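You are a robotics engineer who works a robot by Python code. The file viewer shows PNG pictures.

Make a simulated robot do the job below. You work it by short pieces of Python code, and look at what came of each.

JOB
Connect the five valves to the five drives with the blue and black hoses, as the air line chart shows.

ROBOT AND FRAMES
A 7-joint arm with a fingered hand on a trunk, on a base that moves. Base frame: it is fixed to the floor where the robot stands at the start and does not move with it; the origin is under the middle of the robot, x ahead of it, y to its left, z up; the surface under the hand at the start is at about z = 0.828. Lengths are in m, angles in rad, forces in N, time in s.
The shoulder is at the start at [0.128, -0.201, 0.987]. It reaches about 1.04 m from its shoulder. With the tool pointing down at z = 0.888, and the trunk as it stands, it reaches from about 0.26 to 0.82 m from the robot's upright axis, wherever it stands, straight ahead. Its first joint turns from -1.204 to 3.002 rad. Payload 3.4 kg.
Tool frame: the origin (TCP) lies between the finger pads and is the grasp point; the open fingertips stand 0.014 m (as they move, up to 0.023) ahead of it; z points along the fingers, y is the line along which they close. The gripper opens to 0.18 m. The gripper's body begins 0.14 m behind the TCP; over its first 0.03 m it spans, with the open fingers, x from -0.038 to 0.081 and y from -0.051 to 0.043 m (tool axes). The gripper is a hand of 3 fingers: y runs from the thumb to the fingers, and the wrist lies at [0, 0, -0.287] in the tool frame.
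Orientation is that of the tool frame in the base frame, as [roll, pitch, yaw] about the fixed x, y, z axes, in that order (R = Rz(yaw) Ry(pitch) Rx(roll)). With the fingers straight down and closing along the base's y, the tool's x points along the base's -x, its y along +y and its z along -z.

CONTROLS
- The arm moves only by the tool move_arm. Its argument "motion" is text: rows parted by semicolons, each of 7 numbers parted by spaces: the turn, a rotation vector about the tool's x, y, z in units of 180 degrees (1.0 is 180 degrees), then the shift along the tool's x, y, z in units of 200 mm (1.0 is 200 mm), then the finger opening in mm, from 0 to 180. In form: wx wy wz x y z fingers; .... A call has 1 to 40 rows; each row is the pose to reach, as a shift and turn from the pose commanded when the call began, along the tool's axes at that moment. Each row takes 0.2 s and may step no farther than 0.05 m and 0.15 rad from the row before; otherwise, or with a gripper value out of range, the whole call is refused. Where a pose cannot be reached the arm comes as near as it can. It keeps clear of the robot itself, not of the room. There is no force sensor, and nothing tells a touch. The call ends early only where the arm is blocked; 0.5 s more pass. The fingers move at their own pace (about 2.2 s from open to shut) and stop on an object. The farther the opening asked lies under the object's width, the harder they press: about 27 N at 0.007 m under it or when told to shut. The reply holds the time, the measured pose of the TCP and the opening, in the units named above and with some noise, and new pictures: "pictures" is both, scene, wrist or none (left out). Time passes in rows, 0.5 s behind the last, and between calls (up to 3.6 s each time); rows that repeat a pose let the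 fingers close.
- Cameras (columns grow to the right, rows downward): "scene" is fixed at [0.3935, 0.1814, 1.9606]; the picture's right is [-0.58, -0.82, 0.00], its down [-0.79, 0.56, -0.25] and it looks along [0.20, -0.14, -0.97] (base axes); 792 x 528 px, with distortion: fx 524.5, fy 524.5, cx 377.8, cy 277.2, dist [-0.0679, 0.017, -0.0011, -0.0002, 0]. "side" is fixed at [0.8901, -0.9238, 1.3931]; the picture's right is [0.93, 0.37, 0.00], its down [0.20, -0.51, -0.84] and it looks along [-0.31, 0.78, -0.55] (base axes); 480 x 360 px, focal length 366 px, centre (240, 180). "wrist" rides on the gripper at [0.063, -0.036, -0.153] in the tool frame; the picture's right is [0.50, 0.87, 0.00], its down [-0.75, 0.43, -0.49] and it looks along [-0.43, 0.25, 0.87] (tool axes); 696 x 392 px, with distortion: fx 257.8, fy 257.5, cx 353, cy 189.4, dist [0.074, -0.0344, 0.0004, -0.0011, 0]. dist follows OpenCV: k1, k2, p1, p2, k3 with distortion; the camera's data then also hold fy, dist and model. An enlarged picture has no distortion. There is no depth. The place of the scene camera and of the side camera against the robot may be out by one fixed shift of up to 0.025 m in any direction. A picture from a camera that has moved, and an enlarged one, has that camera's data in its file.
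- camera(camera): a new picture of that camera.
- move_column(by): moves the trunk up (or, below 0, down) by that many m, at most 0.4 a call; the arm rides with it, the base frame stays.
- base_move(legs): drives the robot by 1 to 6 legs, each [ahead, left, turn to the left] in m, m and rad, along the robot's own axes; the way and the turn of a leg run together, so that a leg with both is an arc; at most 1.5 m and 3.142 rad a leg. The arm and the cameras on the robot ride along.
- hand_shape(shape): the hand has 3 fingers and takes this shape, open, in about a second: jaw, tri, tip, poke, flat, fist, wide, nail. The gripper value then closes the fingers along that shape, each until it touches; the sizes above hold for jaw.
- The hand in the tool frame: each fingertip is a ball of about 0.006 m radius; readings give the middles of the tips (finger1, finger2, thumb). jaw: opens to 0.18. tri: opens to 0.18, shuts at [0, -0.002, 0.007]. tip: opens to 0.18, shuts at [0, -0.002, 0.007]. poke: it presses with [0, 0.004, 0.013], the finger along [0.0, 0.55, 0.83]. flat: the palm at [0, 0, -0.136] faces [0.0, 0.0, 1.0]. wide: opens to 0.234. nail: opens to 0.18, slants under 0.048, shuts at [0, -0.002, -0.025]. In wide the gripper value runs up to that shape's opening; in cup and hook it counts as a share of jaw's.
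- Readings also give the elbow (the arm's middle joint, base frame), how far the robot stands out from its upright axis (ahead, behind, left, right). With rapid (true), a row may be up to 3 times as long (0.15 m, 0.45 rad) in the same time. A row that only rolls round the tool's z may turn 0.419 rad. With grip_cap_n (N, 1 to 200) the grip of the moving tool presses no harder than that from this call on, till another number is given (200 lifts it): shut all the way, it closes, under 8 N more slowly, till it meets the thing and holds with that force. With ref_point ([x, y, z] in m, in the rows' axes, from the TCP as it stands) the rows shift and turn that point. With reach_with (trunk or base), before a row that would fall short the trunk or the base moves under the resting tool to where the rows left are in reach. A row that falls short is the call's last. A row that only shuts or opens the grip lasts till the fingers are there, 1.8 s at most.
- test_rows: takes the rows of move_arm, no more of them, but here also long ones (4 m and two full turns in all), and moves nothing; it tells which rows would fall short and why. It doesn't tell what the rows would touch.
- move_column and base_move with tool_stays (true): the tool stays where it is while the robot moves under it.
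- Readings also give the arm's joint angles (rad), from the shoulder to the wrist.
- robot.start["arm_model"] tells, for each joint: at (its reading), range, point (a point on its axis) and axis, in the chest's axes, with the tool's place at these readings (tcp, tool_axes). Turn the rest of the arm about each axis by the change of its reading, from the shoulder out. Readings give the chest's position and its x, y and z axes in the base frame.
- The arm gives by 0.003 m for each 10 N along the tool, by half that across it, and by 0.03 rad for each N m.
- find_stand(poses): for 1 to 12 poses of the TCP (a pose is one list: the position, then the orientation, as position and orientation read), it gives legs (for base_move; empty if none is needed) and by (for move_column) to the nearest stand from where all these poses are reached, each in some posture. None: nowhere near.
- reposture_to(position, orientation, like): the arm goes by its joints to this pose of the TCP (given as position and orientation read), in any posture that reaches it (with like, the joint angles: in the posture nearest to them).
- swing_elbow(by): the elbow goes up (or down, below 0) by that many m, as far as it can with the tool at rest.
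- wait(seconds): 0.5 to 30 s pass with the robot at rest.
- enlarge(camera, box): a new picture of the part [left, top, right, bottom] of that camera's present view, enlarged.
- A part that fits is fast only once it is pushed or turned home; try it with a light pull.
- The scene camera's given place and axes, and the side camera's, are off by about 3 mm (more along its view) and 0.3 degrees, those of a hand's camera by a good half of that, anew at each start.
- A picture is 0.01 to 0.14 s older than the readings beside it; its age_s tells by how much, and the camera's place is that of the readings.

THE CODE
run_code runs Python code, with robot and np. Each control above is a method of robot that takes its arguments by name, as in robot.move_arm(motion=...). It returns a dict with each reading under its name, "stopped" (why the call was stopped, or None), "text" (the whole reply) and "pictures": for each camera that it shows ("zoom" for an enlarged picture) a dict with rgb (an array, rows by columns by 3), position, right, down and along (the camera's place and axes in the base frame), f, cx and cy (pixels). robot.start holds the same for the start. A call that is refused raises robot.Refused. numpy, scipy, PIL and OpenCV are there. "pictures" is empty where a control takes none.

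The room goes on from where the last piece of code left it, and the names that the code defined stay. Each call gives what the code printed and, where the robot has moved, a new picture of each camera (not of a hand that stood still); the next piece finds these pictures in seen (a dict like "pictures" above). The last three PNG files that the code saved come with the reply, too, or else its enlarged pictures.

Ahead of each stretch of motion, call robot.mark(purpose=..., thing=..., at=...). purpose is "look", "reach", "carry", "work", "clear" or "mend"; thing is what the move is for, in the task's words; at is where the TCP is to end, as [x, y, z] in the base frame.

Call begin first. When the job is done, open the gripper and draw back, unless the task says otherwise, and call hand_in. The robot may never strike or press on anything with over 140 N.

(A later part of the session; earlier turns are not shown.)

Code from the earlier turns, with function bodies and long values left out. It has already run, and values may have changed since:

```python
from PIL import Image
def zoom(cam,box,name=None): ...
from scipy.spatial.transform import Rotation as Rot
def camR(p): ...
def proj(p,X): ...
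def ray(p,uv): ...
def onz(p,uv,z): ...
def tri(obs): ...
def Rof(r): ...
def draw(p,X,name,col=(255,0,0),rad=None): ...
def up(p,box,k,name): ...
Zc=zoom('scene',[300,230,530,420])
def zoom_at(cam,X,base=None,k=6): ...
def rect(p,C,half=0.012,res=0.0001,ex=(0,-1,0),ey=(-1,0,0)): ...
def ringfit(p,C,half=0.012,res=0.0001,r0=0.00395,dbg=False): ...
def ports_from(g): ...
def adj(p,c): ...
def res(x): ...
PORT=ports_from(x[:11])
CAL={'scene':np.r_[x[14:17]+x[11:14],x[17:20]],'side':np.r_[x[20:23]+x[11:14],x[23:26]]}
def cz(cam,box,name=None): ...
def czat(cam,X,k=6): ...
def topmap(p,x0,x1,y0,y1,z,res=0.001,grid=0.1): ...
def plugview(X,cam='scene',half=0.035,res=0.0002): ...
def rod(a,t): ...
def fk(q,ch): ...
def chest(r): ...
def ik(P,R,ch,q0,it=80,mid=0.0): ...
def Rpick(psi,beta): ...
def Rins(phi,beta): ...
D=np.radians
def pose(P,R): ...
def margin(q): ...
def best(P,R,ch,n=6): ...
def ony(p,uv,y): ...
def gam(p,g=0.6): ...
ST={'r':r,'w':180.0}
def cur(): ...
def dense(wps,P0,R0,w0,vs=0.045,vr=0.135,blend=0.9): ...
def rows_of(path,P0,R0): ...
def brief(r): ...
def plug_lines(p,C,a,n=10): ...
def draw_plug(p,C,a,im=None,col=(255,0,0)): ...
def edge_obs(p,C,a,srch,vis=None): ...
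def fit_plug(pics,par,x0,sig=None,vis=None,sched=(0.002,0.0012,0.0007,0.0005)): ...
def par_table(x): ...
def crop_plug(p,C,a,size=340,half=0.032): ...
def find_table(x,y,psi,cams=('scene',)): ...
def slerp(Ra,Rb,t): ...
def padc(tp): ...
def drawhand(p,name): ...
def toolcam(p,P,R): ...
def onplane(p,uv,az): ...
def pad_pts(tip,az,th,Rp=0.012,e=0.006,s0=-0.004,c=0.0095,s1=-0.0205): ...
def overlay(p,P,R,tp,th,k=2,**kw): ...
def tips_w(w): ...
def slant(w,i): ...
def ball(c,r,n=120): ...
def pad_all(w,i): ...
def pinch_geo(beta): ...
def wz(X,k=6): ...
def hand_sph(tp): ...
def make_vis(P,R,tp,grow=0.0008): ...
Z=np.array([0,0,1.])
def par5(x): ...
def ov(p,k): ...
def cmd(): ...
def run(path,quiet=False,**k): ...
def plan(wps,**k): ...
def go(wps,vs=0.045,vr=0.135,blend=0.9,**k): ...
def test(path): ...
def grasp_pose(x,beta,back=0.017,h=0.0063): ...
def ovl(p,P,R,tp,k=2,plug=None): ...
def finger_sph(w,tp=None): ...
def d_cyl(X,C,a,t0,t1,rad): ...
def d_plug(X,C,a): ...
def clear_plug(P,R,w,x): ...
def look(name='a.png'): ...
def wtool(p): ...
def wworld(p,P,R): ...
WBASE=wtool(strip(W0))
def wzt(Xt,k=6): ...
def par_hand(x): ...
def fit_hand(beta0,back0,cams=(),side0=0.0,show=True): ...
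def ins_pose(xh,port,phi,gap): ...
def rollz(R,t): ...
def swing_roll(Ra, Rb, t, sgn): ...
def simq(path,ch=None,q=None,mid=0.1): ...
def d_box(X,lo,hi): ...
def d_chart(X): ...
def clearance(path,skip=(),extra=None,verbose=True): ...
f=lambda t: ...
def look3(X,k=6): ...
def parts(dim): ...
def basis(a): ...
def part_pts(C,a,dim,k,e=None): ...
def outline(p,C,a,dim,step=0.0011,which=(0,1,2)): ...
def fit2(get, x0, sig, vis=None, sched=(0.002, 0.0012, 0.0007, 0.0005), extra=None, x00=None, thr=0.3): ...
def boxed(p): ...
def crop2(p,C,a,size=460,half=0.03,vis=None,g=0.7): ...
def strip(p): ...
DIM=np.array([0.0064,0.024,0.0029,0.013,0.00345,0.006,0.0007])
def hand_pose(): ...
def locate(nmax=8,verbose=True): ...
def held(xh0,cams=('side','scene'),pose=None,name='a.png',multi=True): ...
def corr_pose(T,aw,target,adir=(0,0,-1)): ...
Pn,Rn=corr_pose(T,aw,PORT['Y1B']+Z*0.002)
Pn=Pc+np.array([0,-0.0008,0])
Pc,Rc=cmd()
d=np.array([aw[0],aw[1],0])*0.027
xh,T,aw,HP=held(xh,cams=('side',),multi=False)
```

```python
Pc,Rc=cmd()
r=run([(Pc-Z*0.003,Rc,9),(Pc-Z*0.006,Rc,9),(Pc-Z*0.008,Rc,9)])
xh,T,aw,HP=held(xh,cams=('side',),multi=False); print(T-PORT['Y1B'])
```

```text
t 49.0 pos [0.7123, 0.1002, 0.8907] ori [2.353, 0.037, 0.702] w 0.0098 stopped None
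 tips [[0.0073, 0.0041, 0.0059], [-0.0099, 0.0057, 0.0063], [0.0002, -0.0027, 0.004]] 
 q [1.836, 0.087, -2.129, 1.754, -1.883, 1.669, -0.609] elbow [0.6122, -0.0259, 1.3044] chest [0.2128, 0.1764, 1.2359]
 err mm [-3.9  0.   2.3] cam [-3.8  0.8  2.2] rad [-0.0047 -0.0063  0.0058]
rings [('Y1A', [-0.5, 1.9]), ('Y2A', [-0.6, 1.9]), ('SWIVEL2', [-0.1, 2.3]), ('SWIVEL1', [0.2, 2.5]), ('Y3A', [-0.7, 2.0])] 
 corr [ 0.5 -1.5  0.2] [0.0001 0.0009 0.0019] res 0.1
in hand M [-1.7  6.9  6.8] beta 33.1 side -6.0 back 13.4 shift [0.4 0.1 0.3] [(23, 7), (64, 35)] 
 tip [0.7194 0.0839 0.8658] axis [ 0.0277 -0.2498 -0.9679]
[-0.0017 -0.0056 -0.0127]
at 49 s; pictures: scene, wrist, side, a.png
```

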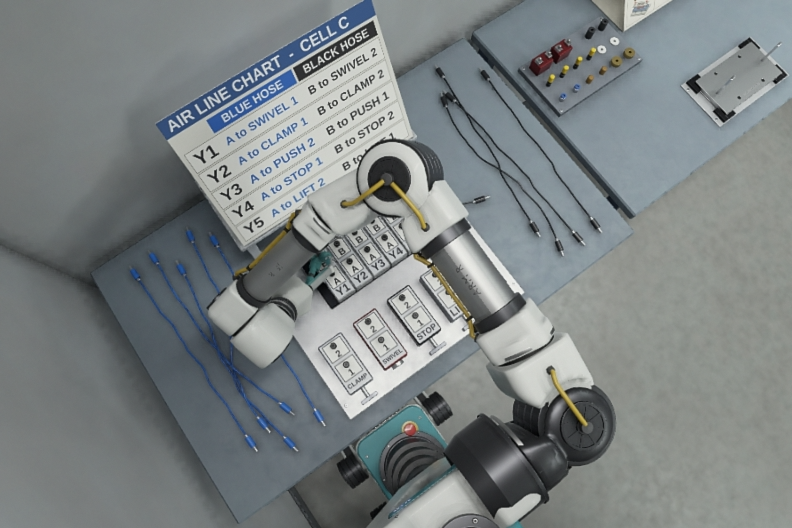

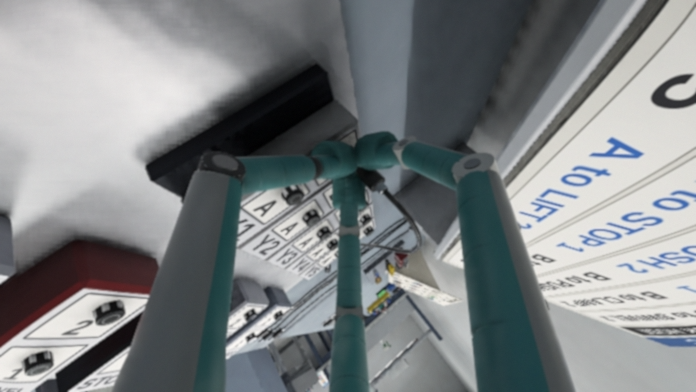

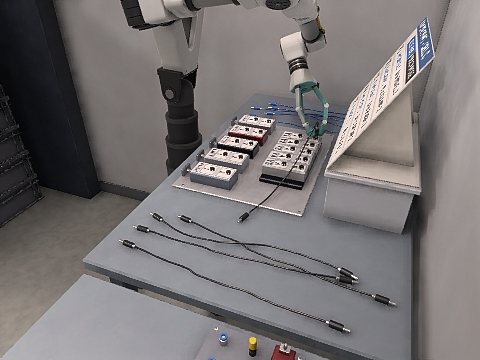

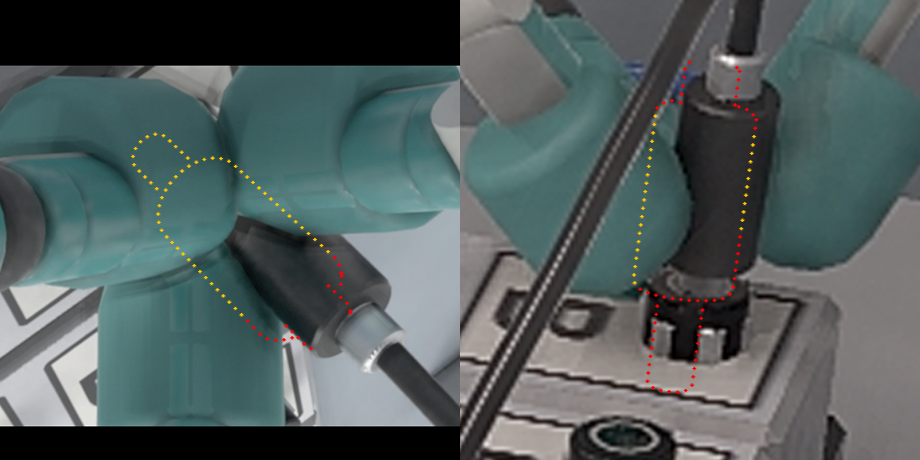

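```python
def par_port(k):
    def f(x):
        a=np.array([x[1],x[2],-1.]); a/=np.linalg.norm(a); return PORT[k]+np.r_[x[3:5],0]-a*x[0],a
    return f
def seated(k,cams=('side','scene'),pose=None,name='a.png',gaps=(0,0.002,0.004,0.007),wrist=True):
    P,R=hand_pose() if pose is None else pose; tp=np.array(ST['r']['fingertips']); vis=make_vis(P,R,tp,grow=0.0003); X=PORT[k]+Z*0.012
    pics=[boxed(czat(c,X)) for c in cams]
    if wrist: pics.append(boxed(wworld(zoom_at('wrist',X,wworld(WBASE,P,R)),P,R)))
    pf=par_port(k); top=PORT[k][2]
    def vis2(o,X): return vis(o,X)*(X[:,2]>top+0.0003)
    get=lambda x:[(p,*pf(x),DIM,vis2) for p in pics]; best=None
    for g in gaps:
        x,q,o=fit2(get,[g,0,0,0,0],np.array([.004,.05,.05,.0004,.0004]),sched=(0.0015,0.0008,0.0005)); s_=sum(b_ for a_,b_ in q)
        if best is None or s_>best[0]: best=(s_,x,q)
    _,x,q=best; print(k,'gap mm %.1f'%(x[0]*1000),'tilt',np.round(x[1:3],3),'off',np.round(x[3:]*1000,1),q)
    im=np.hstack([crop2(p,C,a,vis=vis2) for p,C,a,_,_ in get(x)])
    if name: Image.fromarray(im).save(name)
    return x,im
x,_=seated('Y1B',('side',),HP)
C,a=par_port('Y1B')(x); P,R=HP
tw=np.array(ST['r']['fingertips'])@R.T+P; print('tips rel port',(tw-PORT['Y1B'])*1000, 'dist to plug',d_plug(tw,C,a))
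p=czat('side',PORT['Y1B']); u=proj(p,PORT['Y1B'])[0].astype(int); Image.fromarray(gam(p,0.6)[u[1]-80:u[1]+40,u[0]-70:u[0]+70]).resize((980,840),Image.BICUBIC).save('b.png')
```

```text
Y1B gap mm 4.1 tilt [-0.037  0.007] off [ 0.2 -0.3] [(46, 41), (30, 22)]
tips rel port [[ 2.5268  8.8083 11.2973]
 [-9.6372 -3.3717 12.7956]
 [-6.9574  8.8145  8.0864]] dist to plug [0.0029 0.0044 0.0054]
at 49 s; pictures: a.png, b.png
```

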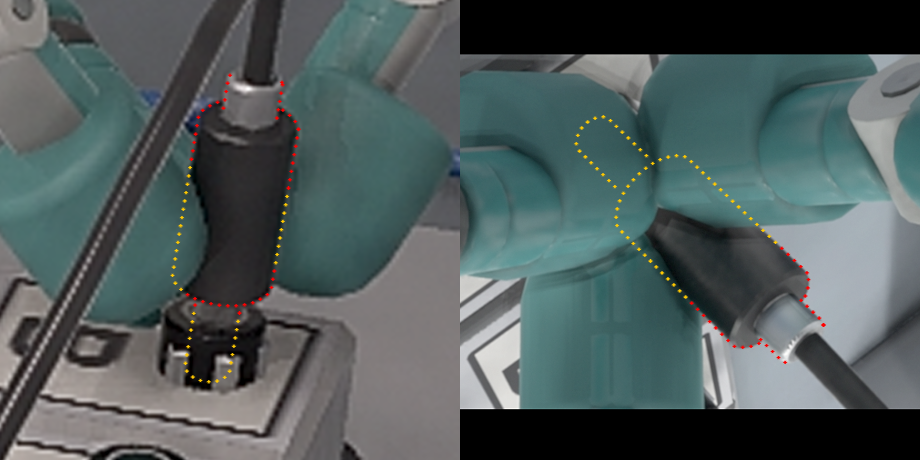

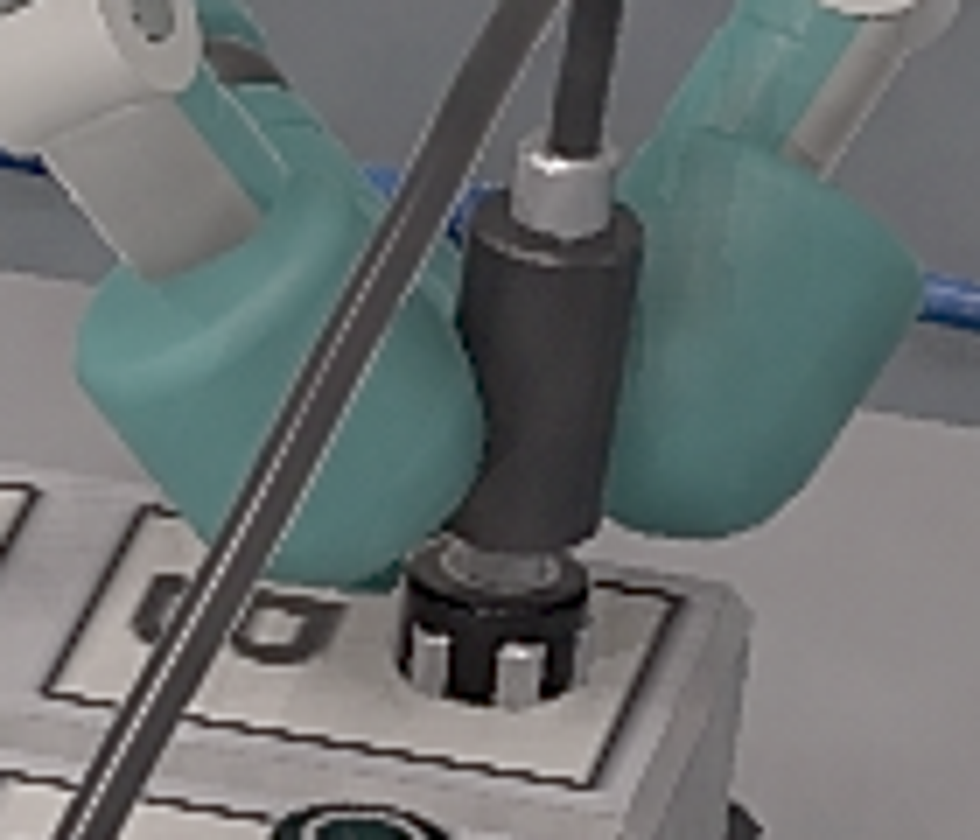

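```python
Pc,Rc=cmd(); ST['cmd']=(Pc+np.array([-0.00255,-0.00105,0.0012]),Rot.from_rotvec([-0.0025,-0.003,0.007]).as_matrix()@Rc); OFF=np.zeros(3)
Pc,Rc=cmd()
Rn=Rins(D(125),D(36)); M=PORT['Y1B']+np.array([0.0005,0,0.0041+0.024+0.007])
Pn=M-Rn@np.array([0,0.00525,0.0068])
robot.mark(purpose='mend',thing='black hose into Y1 B',at=list(map(float,Pn)))
r=run([(Pc+Z*0.002,Rc,24),(Pc*0.5+Pn*0.5,slerp(Rc,Rn,0.5),24),(Pn,Rn,24),(Pn,Rn,9),(Pn,Rn,9)],grip_cap_n=5)
HP=locate(); print('off',(HP[0]-cmd()[0])*1000)
x,_=seated('Y1B',('side',),HP,gaps=(0.002,0.004))
def tips_rel(k,x,HP):
    C,a=par_port(k)(x); P,R=HP; tw=np.array(ST['r']['fingertips'])@R.T+P; print('tips rel port',np.round((tw-PORT[k])*1000,1).tolist(),'dist to plug',np.round(d_plug(tw,C,a)*1000,1))
tips_rel('Y1B',x,HP)
```

```text
t 51.6 pos [0.7158, 0.0975, 0.9156] ori [2.522, -0.003, 0.61] w 0.0109 stopped None
 tips [[0.0063, 0.0026, 0.006], [-0.0075, 0.0024, 0.0068], [-0.0003, -0.0077, 0.0047]] 
 q [1.876, 0.223, -2.04, 1.761, -1.784, 1.611, -0.658] elbow [0.6039, -0.0761, 1.3226] chest [0.2141, 0.1757, 1.2352]
 err mm [-1.1  1.3 -0.3] cam [-0.8  0.7  0.3] rad [ 0.0089  0.0025 -0.0009]
rings [('Y2A', [-1.0, 3.4]), ('Y3A', [-1.0, 4.1]), ('Y4B', [-1.6, 4.9]), ('Y5B', [-1.7, 5.9]), ('LIFT2', [0.3, 4.8])] 
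 corr [ 1.2 -1.1  1.7] [-0.0014 -0.0014  0.0008] res 0.3
off [0.0511 0.2775 1.0318]
Y1B gap mm 1.2 tilt [-0.032  0.05 ] off [ 0.1 -0. ] [(57, 38), (21, 16)]
tips rel port [[4.2, 6.1, 35.2], [-6.9, -2.1, 34.4], [-6.4, 9.8, 30.2]] dist to plug [6.2 5.5 8.3]
at 52 s; pictures: scene, wrist, side, a.png
```

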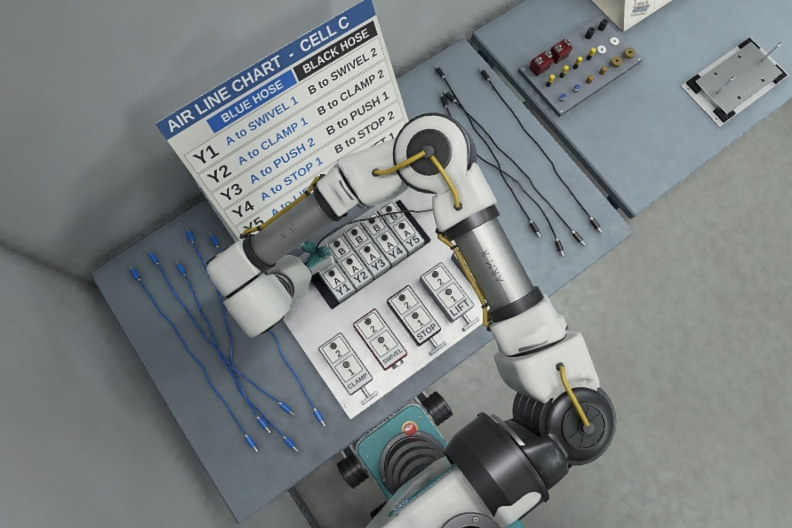

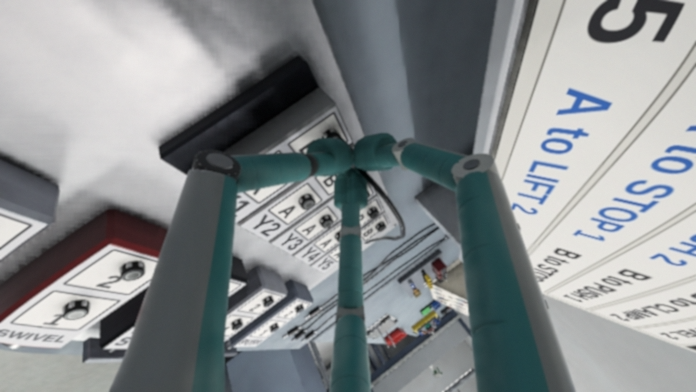

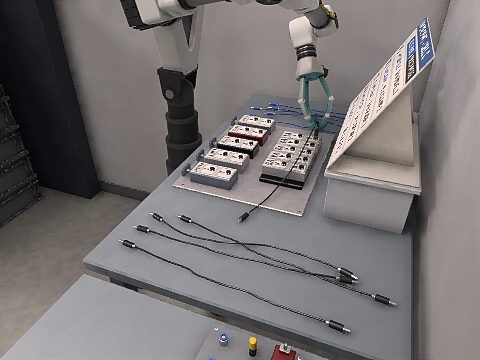

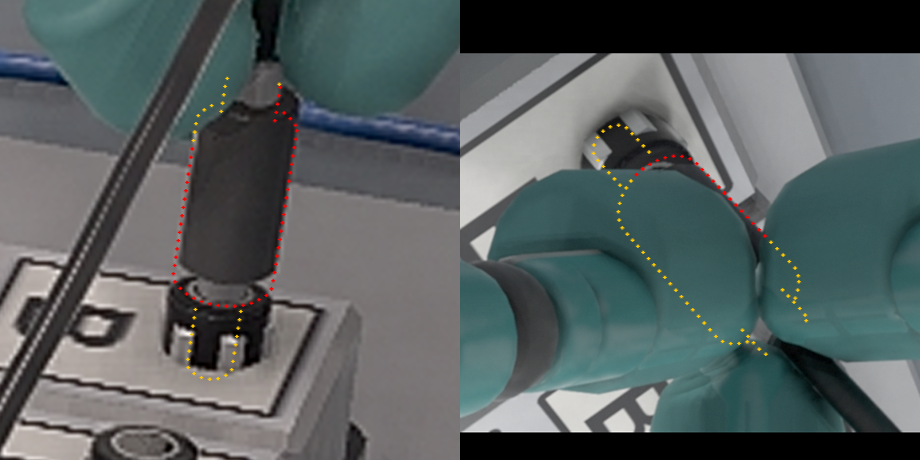

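```python
Pc,Rc=cmd(); n=np.array([np.cos(D(125)),np.sin(D(125)),0])
robot.mark(purpose='work',thing='black hose into Y1 B',at=list(map(float,Pc-Z*0.008)))
r=run([(Pc-n*0.001-Z*0.002,Rc,9),(Pc-n*0.0012-Z*0.005,Rc,9),(Pc-n*0.0012-Z*0.008,Rc,9)])
HP=locate(); print('off',(HP[0]-cmd()[0])*1000)
def portpic(k,cam='side',name='b.png'):
    p=czat(cam,PORT[k]); u=proj(p,PORT[k])[0].astype(int); s=int(0.07*p['f']/((PORT[k]-p['position'])@p['along']))
    im=Image.fromarray(gam(p,0.6)).crop((u[0]-s//2,u[1]-2*s//3,u[0]+s//2,u[1]+s//3)).resize((700,700),Image.BICUBIC)
    if name: im.save(name)
    return np.array(im)
x,_=seated('Y1B',('side',),HP); tips_rel('Y1B',x,HP); portpic('Y1B');
```

```text
t 52.8 pos [0.7159, 0.098, 0.9121] ori [2.518, -0.006, 0.609] w 0.0102 stopped None
 tips [[0.0072, 0.0046, 0.006], [-0.008, 0.0065, 0.0054], [-0.0005, -0.0092, 0.0068]] 
 q [1.868, 0.22, -2.047, 1.754, -1.794, 1.606, -0.656] elbow [0.6032, -0.0748, 1.3192] chest [0.2116, 0.1774, 1.2368]
 err mm [-1.7  2.7  4.2] cam [-0.7  2.   4.6] rad [ 0.0073 -0.0022 -0.0019]
rings [('Y2A', [-0.7, 2.1]), ('Y3A', [-0.6, 2.3]), ('SWIVEL1', [0.4, 2.4]), ('Y4B', [-0.9, 2.5]), ('Y5B', [-1.0, 3.2])] 
 corr [ 0.6 -1.3  0.5] [-0.0008  0.0008  0.0014] res 0.3
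off [-0.5406  1.4298  4.4223]
Y1B gap mm 3.4 tilt [-0.051  0.016] off [0.1 0.1] [(42, 32), (19, 14)]
tips rel port [[6.0, 5.4, 31.8], [-5.8, -4.3, 33.3], [-6.5, 9.8, 23.0]] dist to plug [3.7 5.1 6.3]
at 53 s; pictures: scene, wrist, side, a.png, b.png
```

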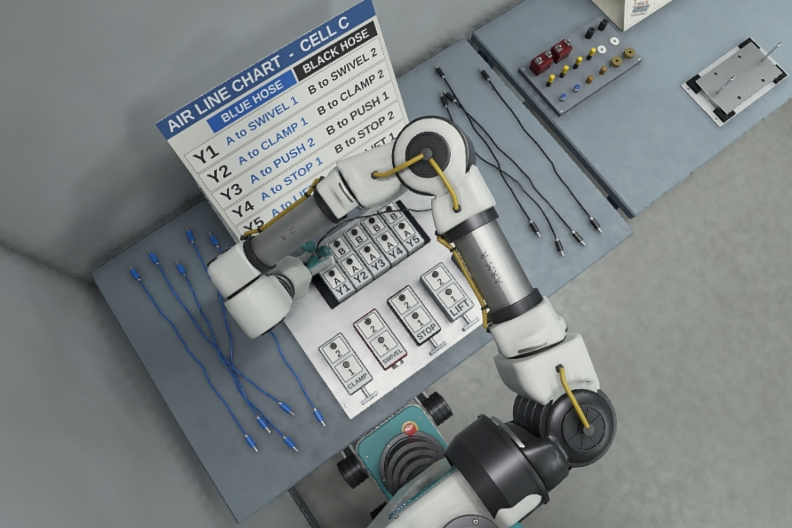

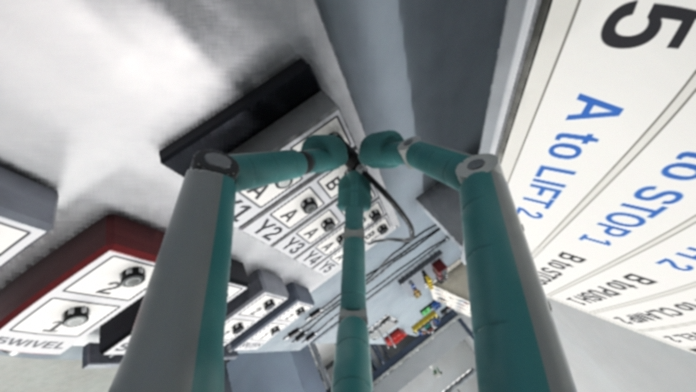

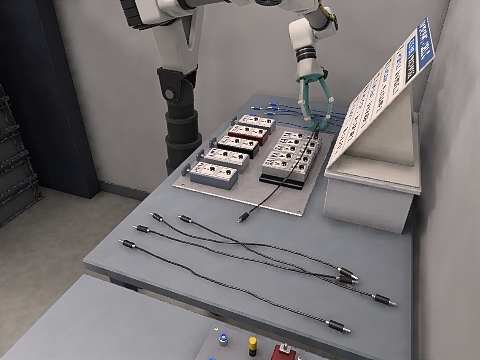

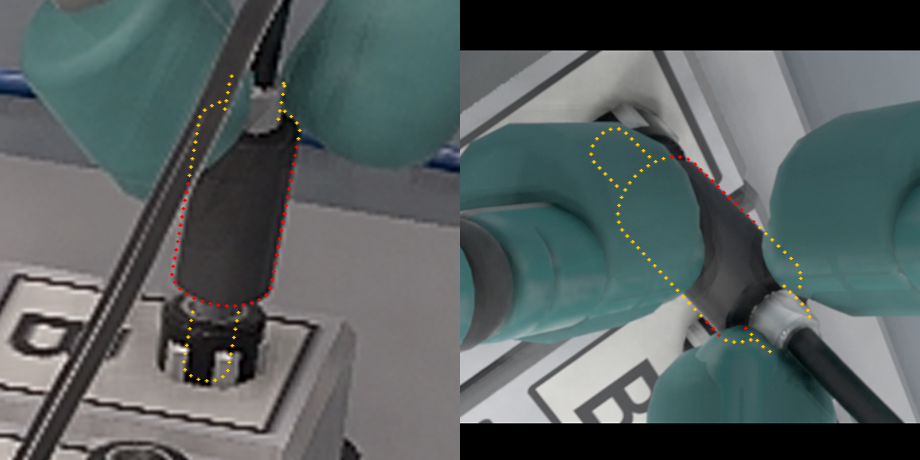

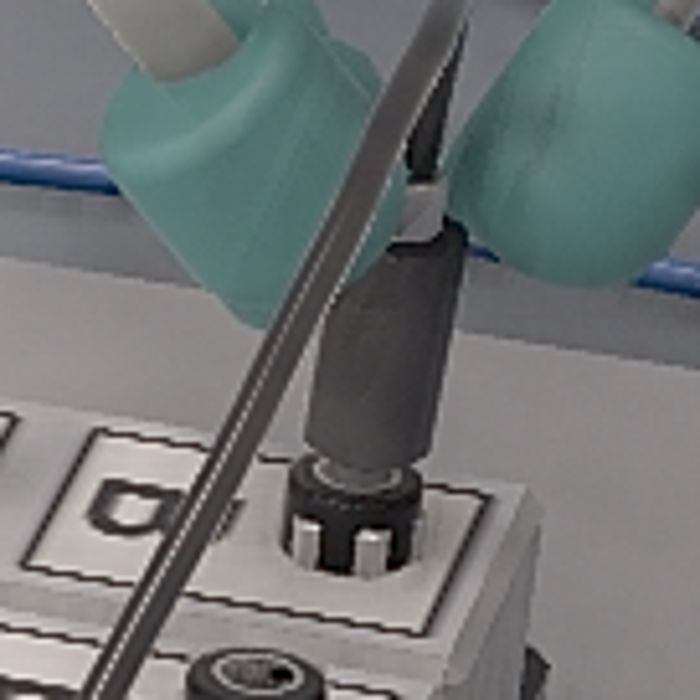

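```python
Pc,Rc=cmd()
r=run([(Pc-Z*0.002,Rc,9),(Pc-Z*0.004,Rc,9)])
HP=locate(); print('off',(HP[0]-cmd()[0])*1000)
x,_=seated('Y1B',('side',),HP); tips_rel('Y1B',x,HP); portpic('Y1B');
```

```text
t 54.0 pos [0.7168, 0.0962, 0.9025] ori [2.523, -0.003, 0.609] w 0.0091 stopped None
 tips [[0.011, 0.0062, 0.0068], [-0.012, 0.005, 0.0088], [0.0005, -0.0112, 0.0068]] 
 q [1.857, 0.222, -2.054, 1.754, -1.803, 1.597, -0.651] elbow [0.6052, -0.078, 1.3129] chest [0.2132, 0.1761, 1.2364]
 err mm [-0.8  0.9 -1.4] cam [-0.1  0.8  1.2] rad [ 0.0097  0.0031 -0.0019]
rings [('Y2A', [-0.8, 4.4]), ('Y3B', [-1.5, 5.0]), ('SWIVEL1', [0.4, 3.9]), ('Y4B', [-1.6, 5.7]), ('Y5B', [-1.7, 7.0])] 
 corr [ 1.1 -2.4  1.2] [-0.0023 -0.001   0.0018] res 0.4
off [ 0.3404 -1.0414  0.4573]
Y1B gap mm 3.9 tilt [-0.037  0.061] off [0.1 0. ] [(45, 39), (42, 24)]
tips rel port [[11.0, 3.7, 24.1], [-7.8, -9.7, 21.7], [-5.7, 9.3, 13.9]] dist to plug [4.9 5.6 5.4]
at 54 s; pictures: scene, wrist, side, a.png, b.png
```

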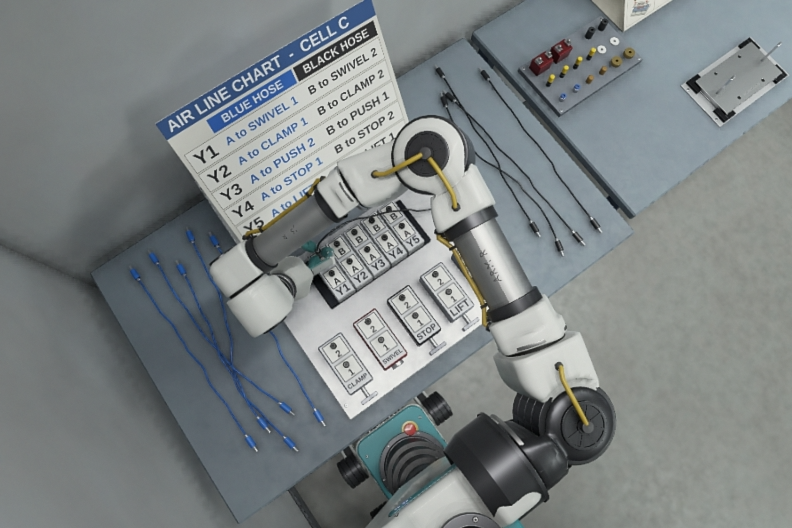

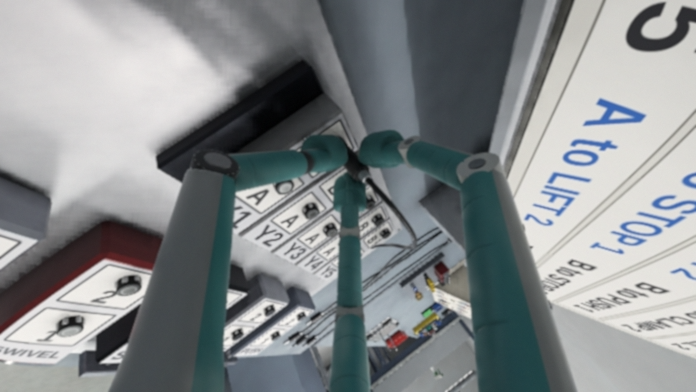

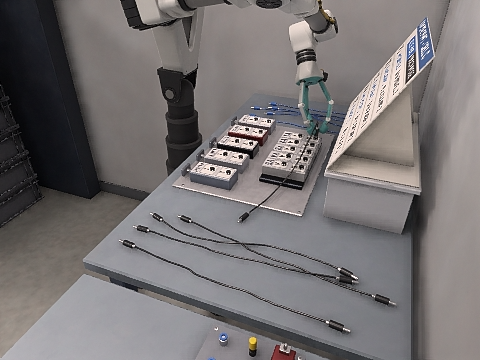

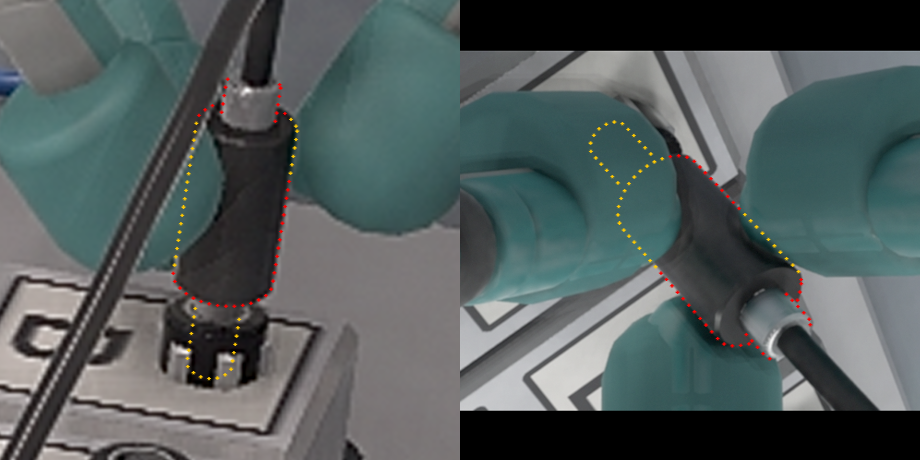

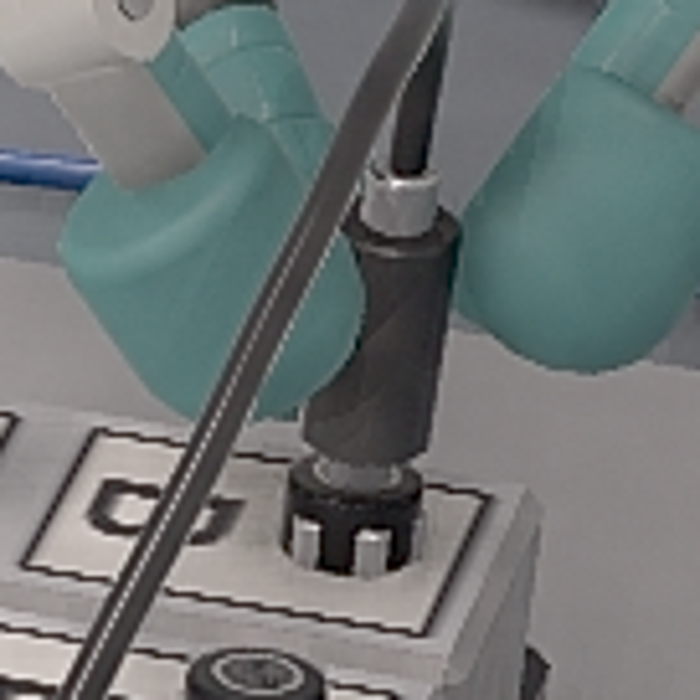

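```python
# height of the label plane: best match of rectified scene and side pictures round a port
for k in ('Y5A','Y4B','PUSH1','LIFT2'):
    p1=czat('scene',PORT[k]); p2=czat('side',PORT[k]); best=[]
    if k in('PUSH1','LIFT2'): p1=adj(Zc,CAL['scene'])
    for dz in np.arange(0.006,0.016,0.00025):
        Cc=PORT[k]+np.array([-0.019,0,-dz]); A=rect(p1,Cc,0.009,0.0002).mean(2); B=rect(p2,Cc,0.009,0.0002).mean(2)
        best.append((np.corrcoef(A.ravel(),B.ravel())[0,1],dz))
    print(k,max(best))
Image.fromarray(gam(wz(PORT['Y2A'],6),0.6)).save('a.png'); portpic('Y5B',name='b.png');
```

```text
Y5A (np.float64(0.9522281893725013), np.float64(0.008250000000000002))
Y4B (np.float64(0.7274317736289176), np.float64(0.008250000000000002))
PUSH1 (np.float64(0.8915214447438738), np.float64(0.008000000000000002))
LIFT2 (np.float64(0.9127945599410435), np.float64(0.008000000000000002))
at 54 s; pictures: a.png, b.png
```

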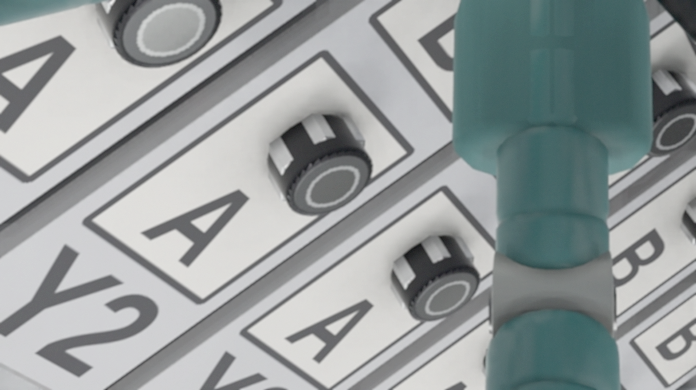

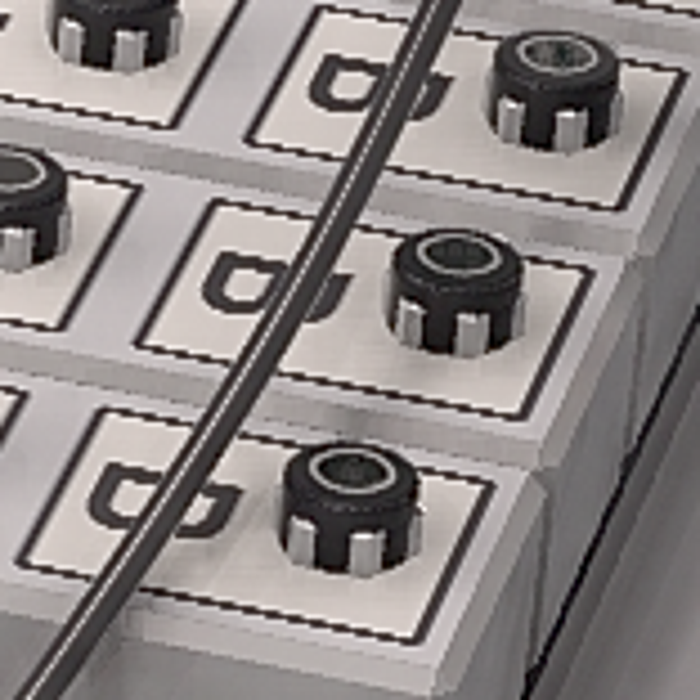

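```python
Pc,Rc=cmd()
robot.mark(purpose='work',thing='black hose in Y1 B, light pull',at=list(map(float,Pc+Z*0.004)))
r=run([(Pc,Rc,4),(Pc+Z*0.001,Rc,4),(Pc+Z*0.003,Rc,4),(Pc+Z*0.0045,Rc,4)],grip_cap_n=12)
HP=locate(); print('off',(HP[0]-cmd()[0])*1000)
x,_=seated('Y1B',('side',),HP,gaps=(0.002,0.004,0.006,0.008)); tips_rel('Y1B',x,HP); portpic('Y1B');
```

```text
t 55.5 pos [0.7173, 0.0941, 0.9045] ori [2.523, -0.004, 0.609] w 0.0086 stopped None
 tips [[0.0095, 0.0037, 0.0072], [-0.0093, 0.0028, 0.008], [-0.0006, -0.008, 0.0064]] 
 q [1.861, 0.227, -2.053, 1.758, -1.799, 1.599, -0.653] elbow [0.6025, -0.0806, 1.3129] chest [0.2155, 0.177, 1.2351]
 err mm [-0.3 -1.2 -3.9] cam [ 0.9 -1.8 -2.2] rad [ 0.0103  0.0023 -0.0018]
rings [('Y2A', [-0.1, 2.7]), ('Y3A', [-0.2, 3.3]), ('SWIVEL1', [1.8, 2.8]), ('Y4B', [-0.8, 3.6]), ('Y5B', [-0.9, 4.4])] 
 corr [ 0.3 -0.8  1.3] [-0.0008  0.0008  0.002 ] res 0.2
off [ 0.3966 -1.7581 -2.497 ]
Y1B gap mm 4.4 tilt [-0.032  0.024] off [0.  0.1] [(41, 38), (25, 17)]
tips rel port [[8.8, 3.6, 23.8], [-6.8, -7.0, 22.6], [-5.2, 6.0, 17.7]] dist to plug [2.6 3.5 2.2]
at 56 s; pictures: scene, wrist, side, a.png, b.png
```

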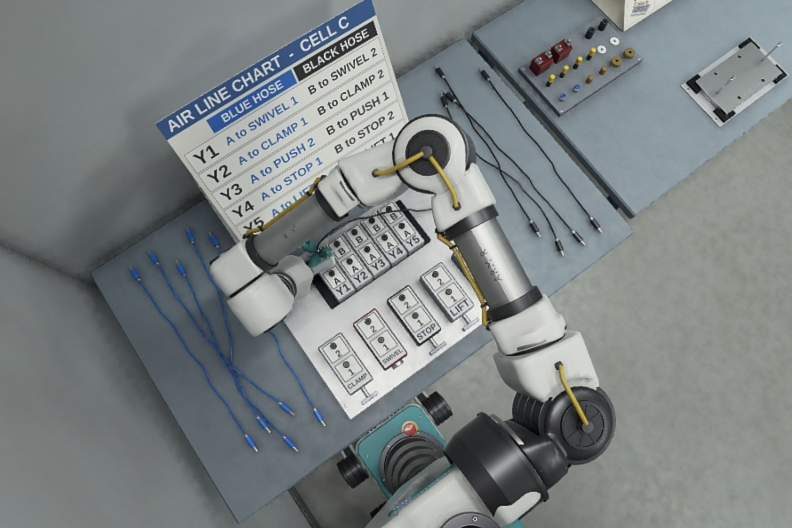

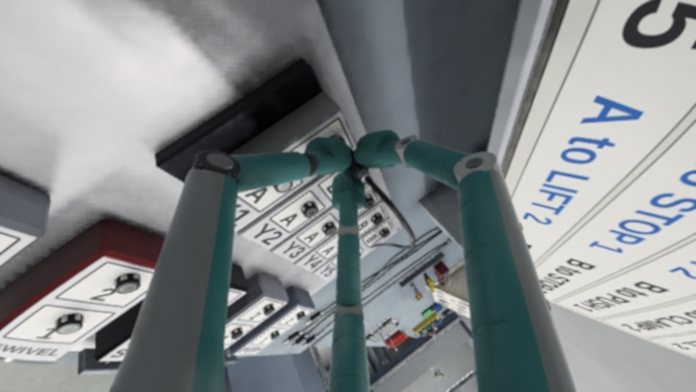

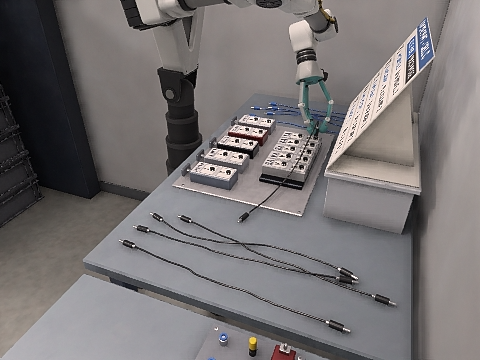

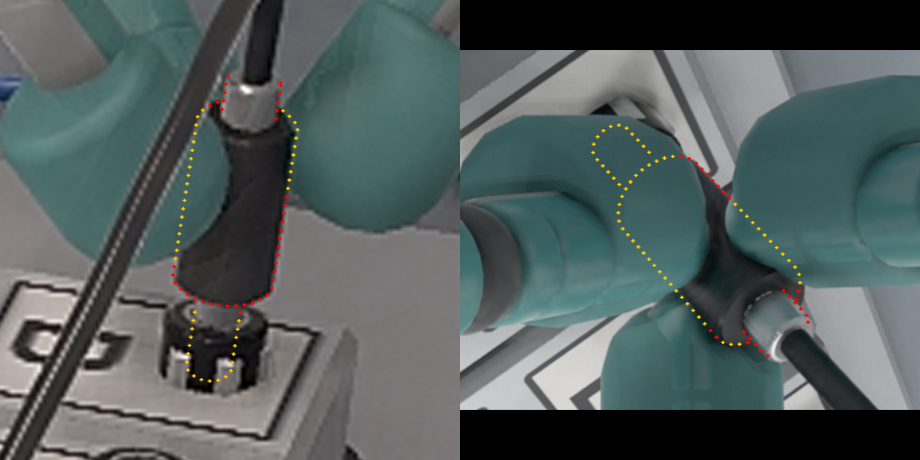

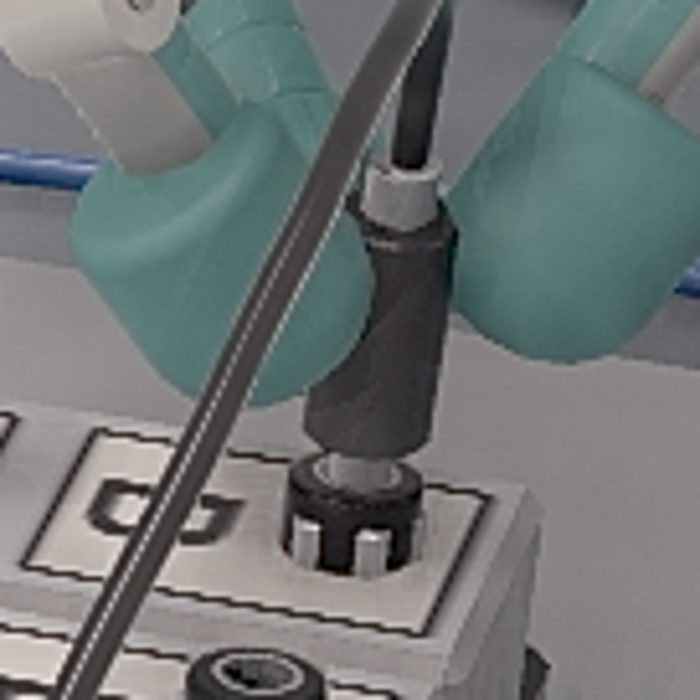

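```python
Pc,Rc=cmd()
robot.mark(purpose='work',thing='black hose into Y1 B',at=list(map(float,Pc-Z*0.006)))
r=run([(Pc-Z*0.004,Rc,4),(Pc-Z*0.008,Rc,4),(Pc-Z*0.012,Rc,4)],grip_cap_n=16)
HP=locate(); print('off',(HP[0]-cmd()[0])*1000)
x,_=seated('Y1B',('side',),HP,gaps=(0,0.002,0.004)); tips_rel('Y1B',x,HP); portpic('Y1B');
```

```text
t 56.8 pos [0.7163, 0.0962, 0.9011] ori [2.518, -0.007, 0.609] w 0.0089 stopped None
 tips [[0.0089, 0.0063, 0.0073], [-0.0098, 0.0058, 0.0076], [0.0005, -0.0027, 0.0043]] 
 q [1.848, 0.216, -2.056, 1.751, -1.81, 1.597, -0.646] elbow [0.6087, -0.0748, 1.3112] chest [0.2119, 0.1772, 1.2371]
 err mm [-1.3  0.9  4.7] cam [-3.1  1.8  4.5] rad [ 0.0079 -0.003  -0.0018]
rings [('Y2A', [-0.9, 3.6]), ('Y3B', [-1.5, 4.4]), ('SWIVEL1', [0.7, 3.4]), ('Y4B', [-1.6, 5.3]), ('Y5B', [-1.8, 6.7])] 
 corr [ 1.1 -1.6  1.2] [-0.003  -0.0003  0.0017] res 0.4
off [-1.0551  0.1851  5.3384]
Y1B gap mm 4.0 tilt [-0.028  0.023] off [ 0.1 -0.2] [(39, 35), (24, 13)]
tips rel port [[8.1, 3.4, 21.2], [-7.4, -7.2, 20.5], [-4.0, 6.0, 18.3]] dist to plug [2.1 3.9 1.6]
at 57 s; pictures: scene, wrist, side, a.png, b.png
```

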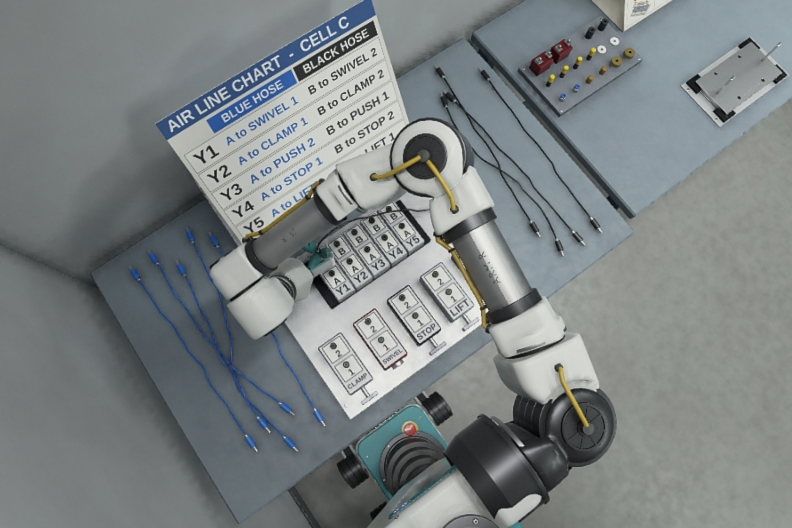

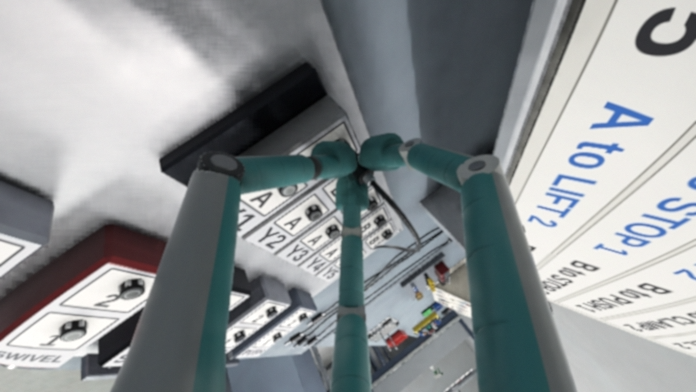

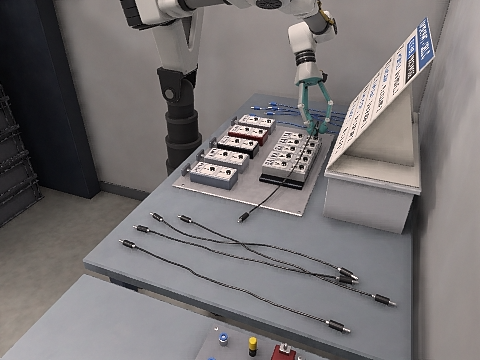

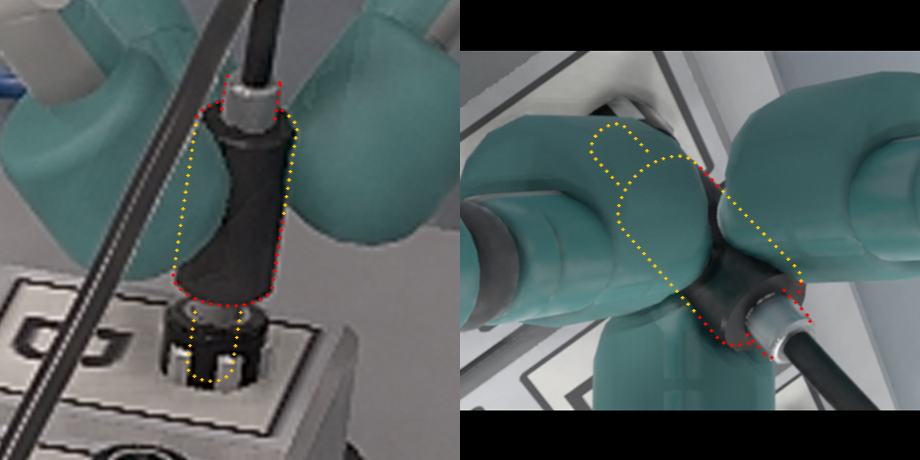

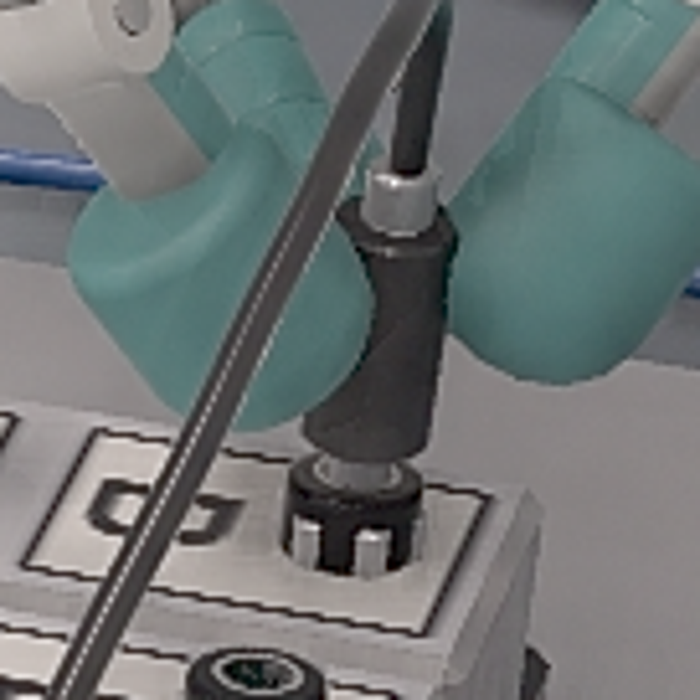

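```python
Pc,Rc=cmd()
Rn=Rins(D(105),0.0); Pn=PORT['Y1B']+Z*(0.004+0.017+0.0068)
robot.mark(purpose='mend',thing='black hose into Y1 B',at=list(map(float,Pn)))
path=[(Pc+Z*0.005,Rc,30)]+dense([(Pn,Rn,30)],Pc+Z*0.005,Rc,30,blend=0.4)
test(path); r=run(path)
HP=locate(); print('off',(HP[0]-cmd()[0])*1000)
x,_=seated('Y1B',('side',),HP,gaps=(0,0.002,0.004)); tips_rel('Y1B',x,HP); portpic('Y1B');
```

```text
8 rows: every row is in reach

t 58.7 pos [0.7211, 0.0891, 0.9046] ori [-3.14, 0.0, 0.261] w 0.0307 stopped None
 tips [[0.0194, 0.0109, 0.0072], [-0.0191, 0.0112, 0.007], [-0.0004, -0.0205, 0.0066]] 
 q [1.738, 0.621, -1.855, 1.651, -1.485, 1.354, -0.824] elbow [0.5621, -0.2181, 1.2697] chest [0.2149, 0.1745, 1.2359]
 err mm [-0.  -0.4 -1.6] cam [ 0.6  0.  -1.1] rad [ 0.0015  0.0004 -0.0008]
rings [('Y2B', [0.0, 1.6]), ('Y1A', [0.2, 1.7]), ('Y3A', [-0.0, 1.7]), ('Y4B', [-0.3, 1.8]), ('Y4A', [-0.2, 1.8]), ('Y5A', [-0.3, 1.9])] 
 corr [ 0.  -1.4  0.4] [ 0.0004 -0.0001  0.002 ] res 0.3
off [ 0.2625 -1.4625 -1.026 ]
Y1B gap mm 3.8 tilt [-0.018 -0.045] off [ 0.4 -0.7] [(70, 58), (56, 21)]
tips rel port [[21.8, -6.9, 19.6], [-15.3, -17.2, 19.7], [-5.5, 18.2, 20.2]] dist to plug [15.9 17.2 12.6]
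at 59 s; pictures: scene, wrist, side, a.png, b.png
```

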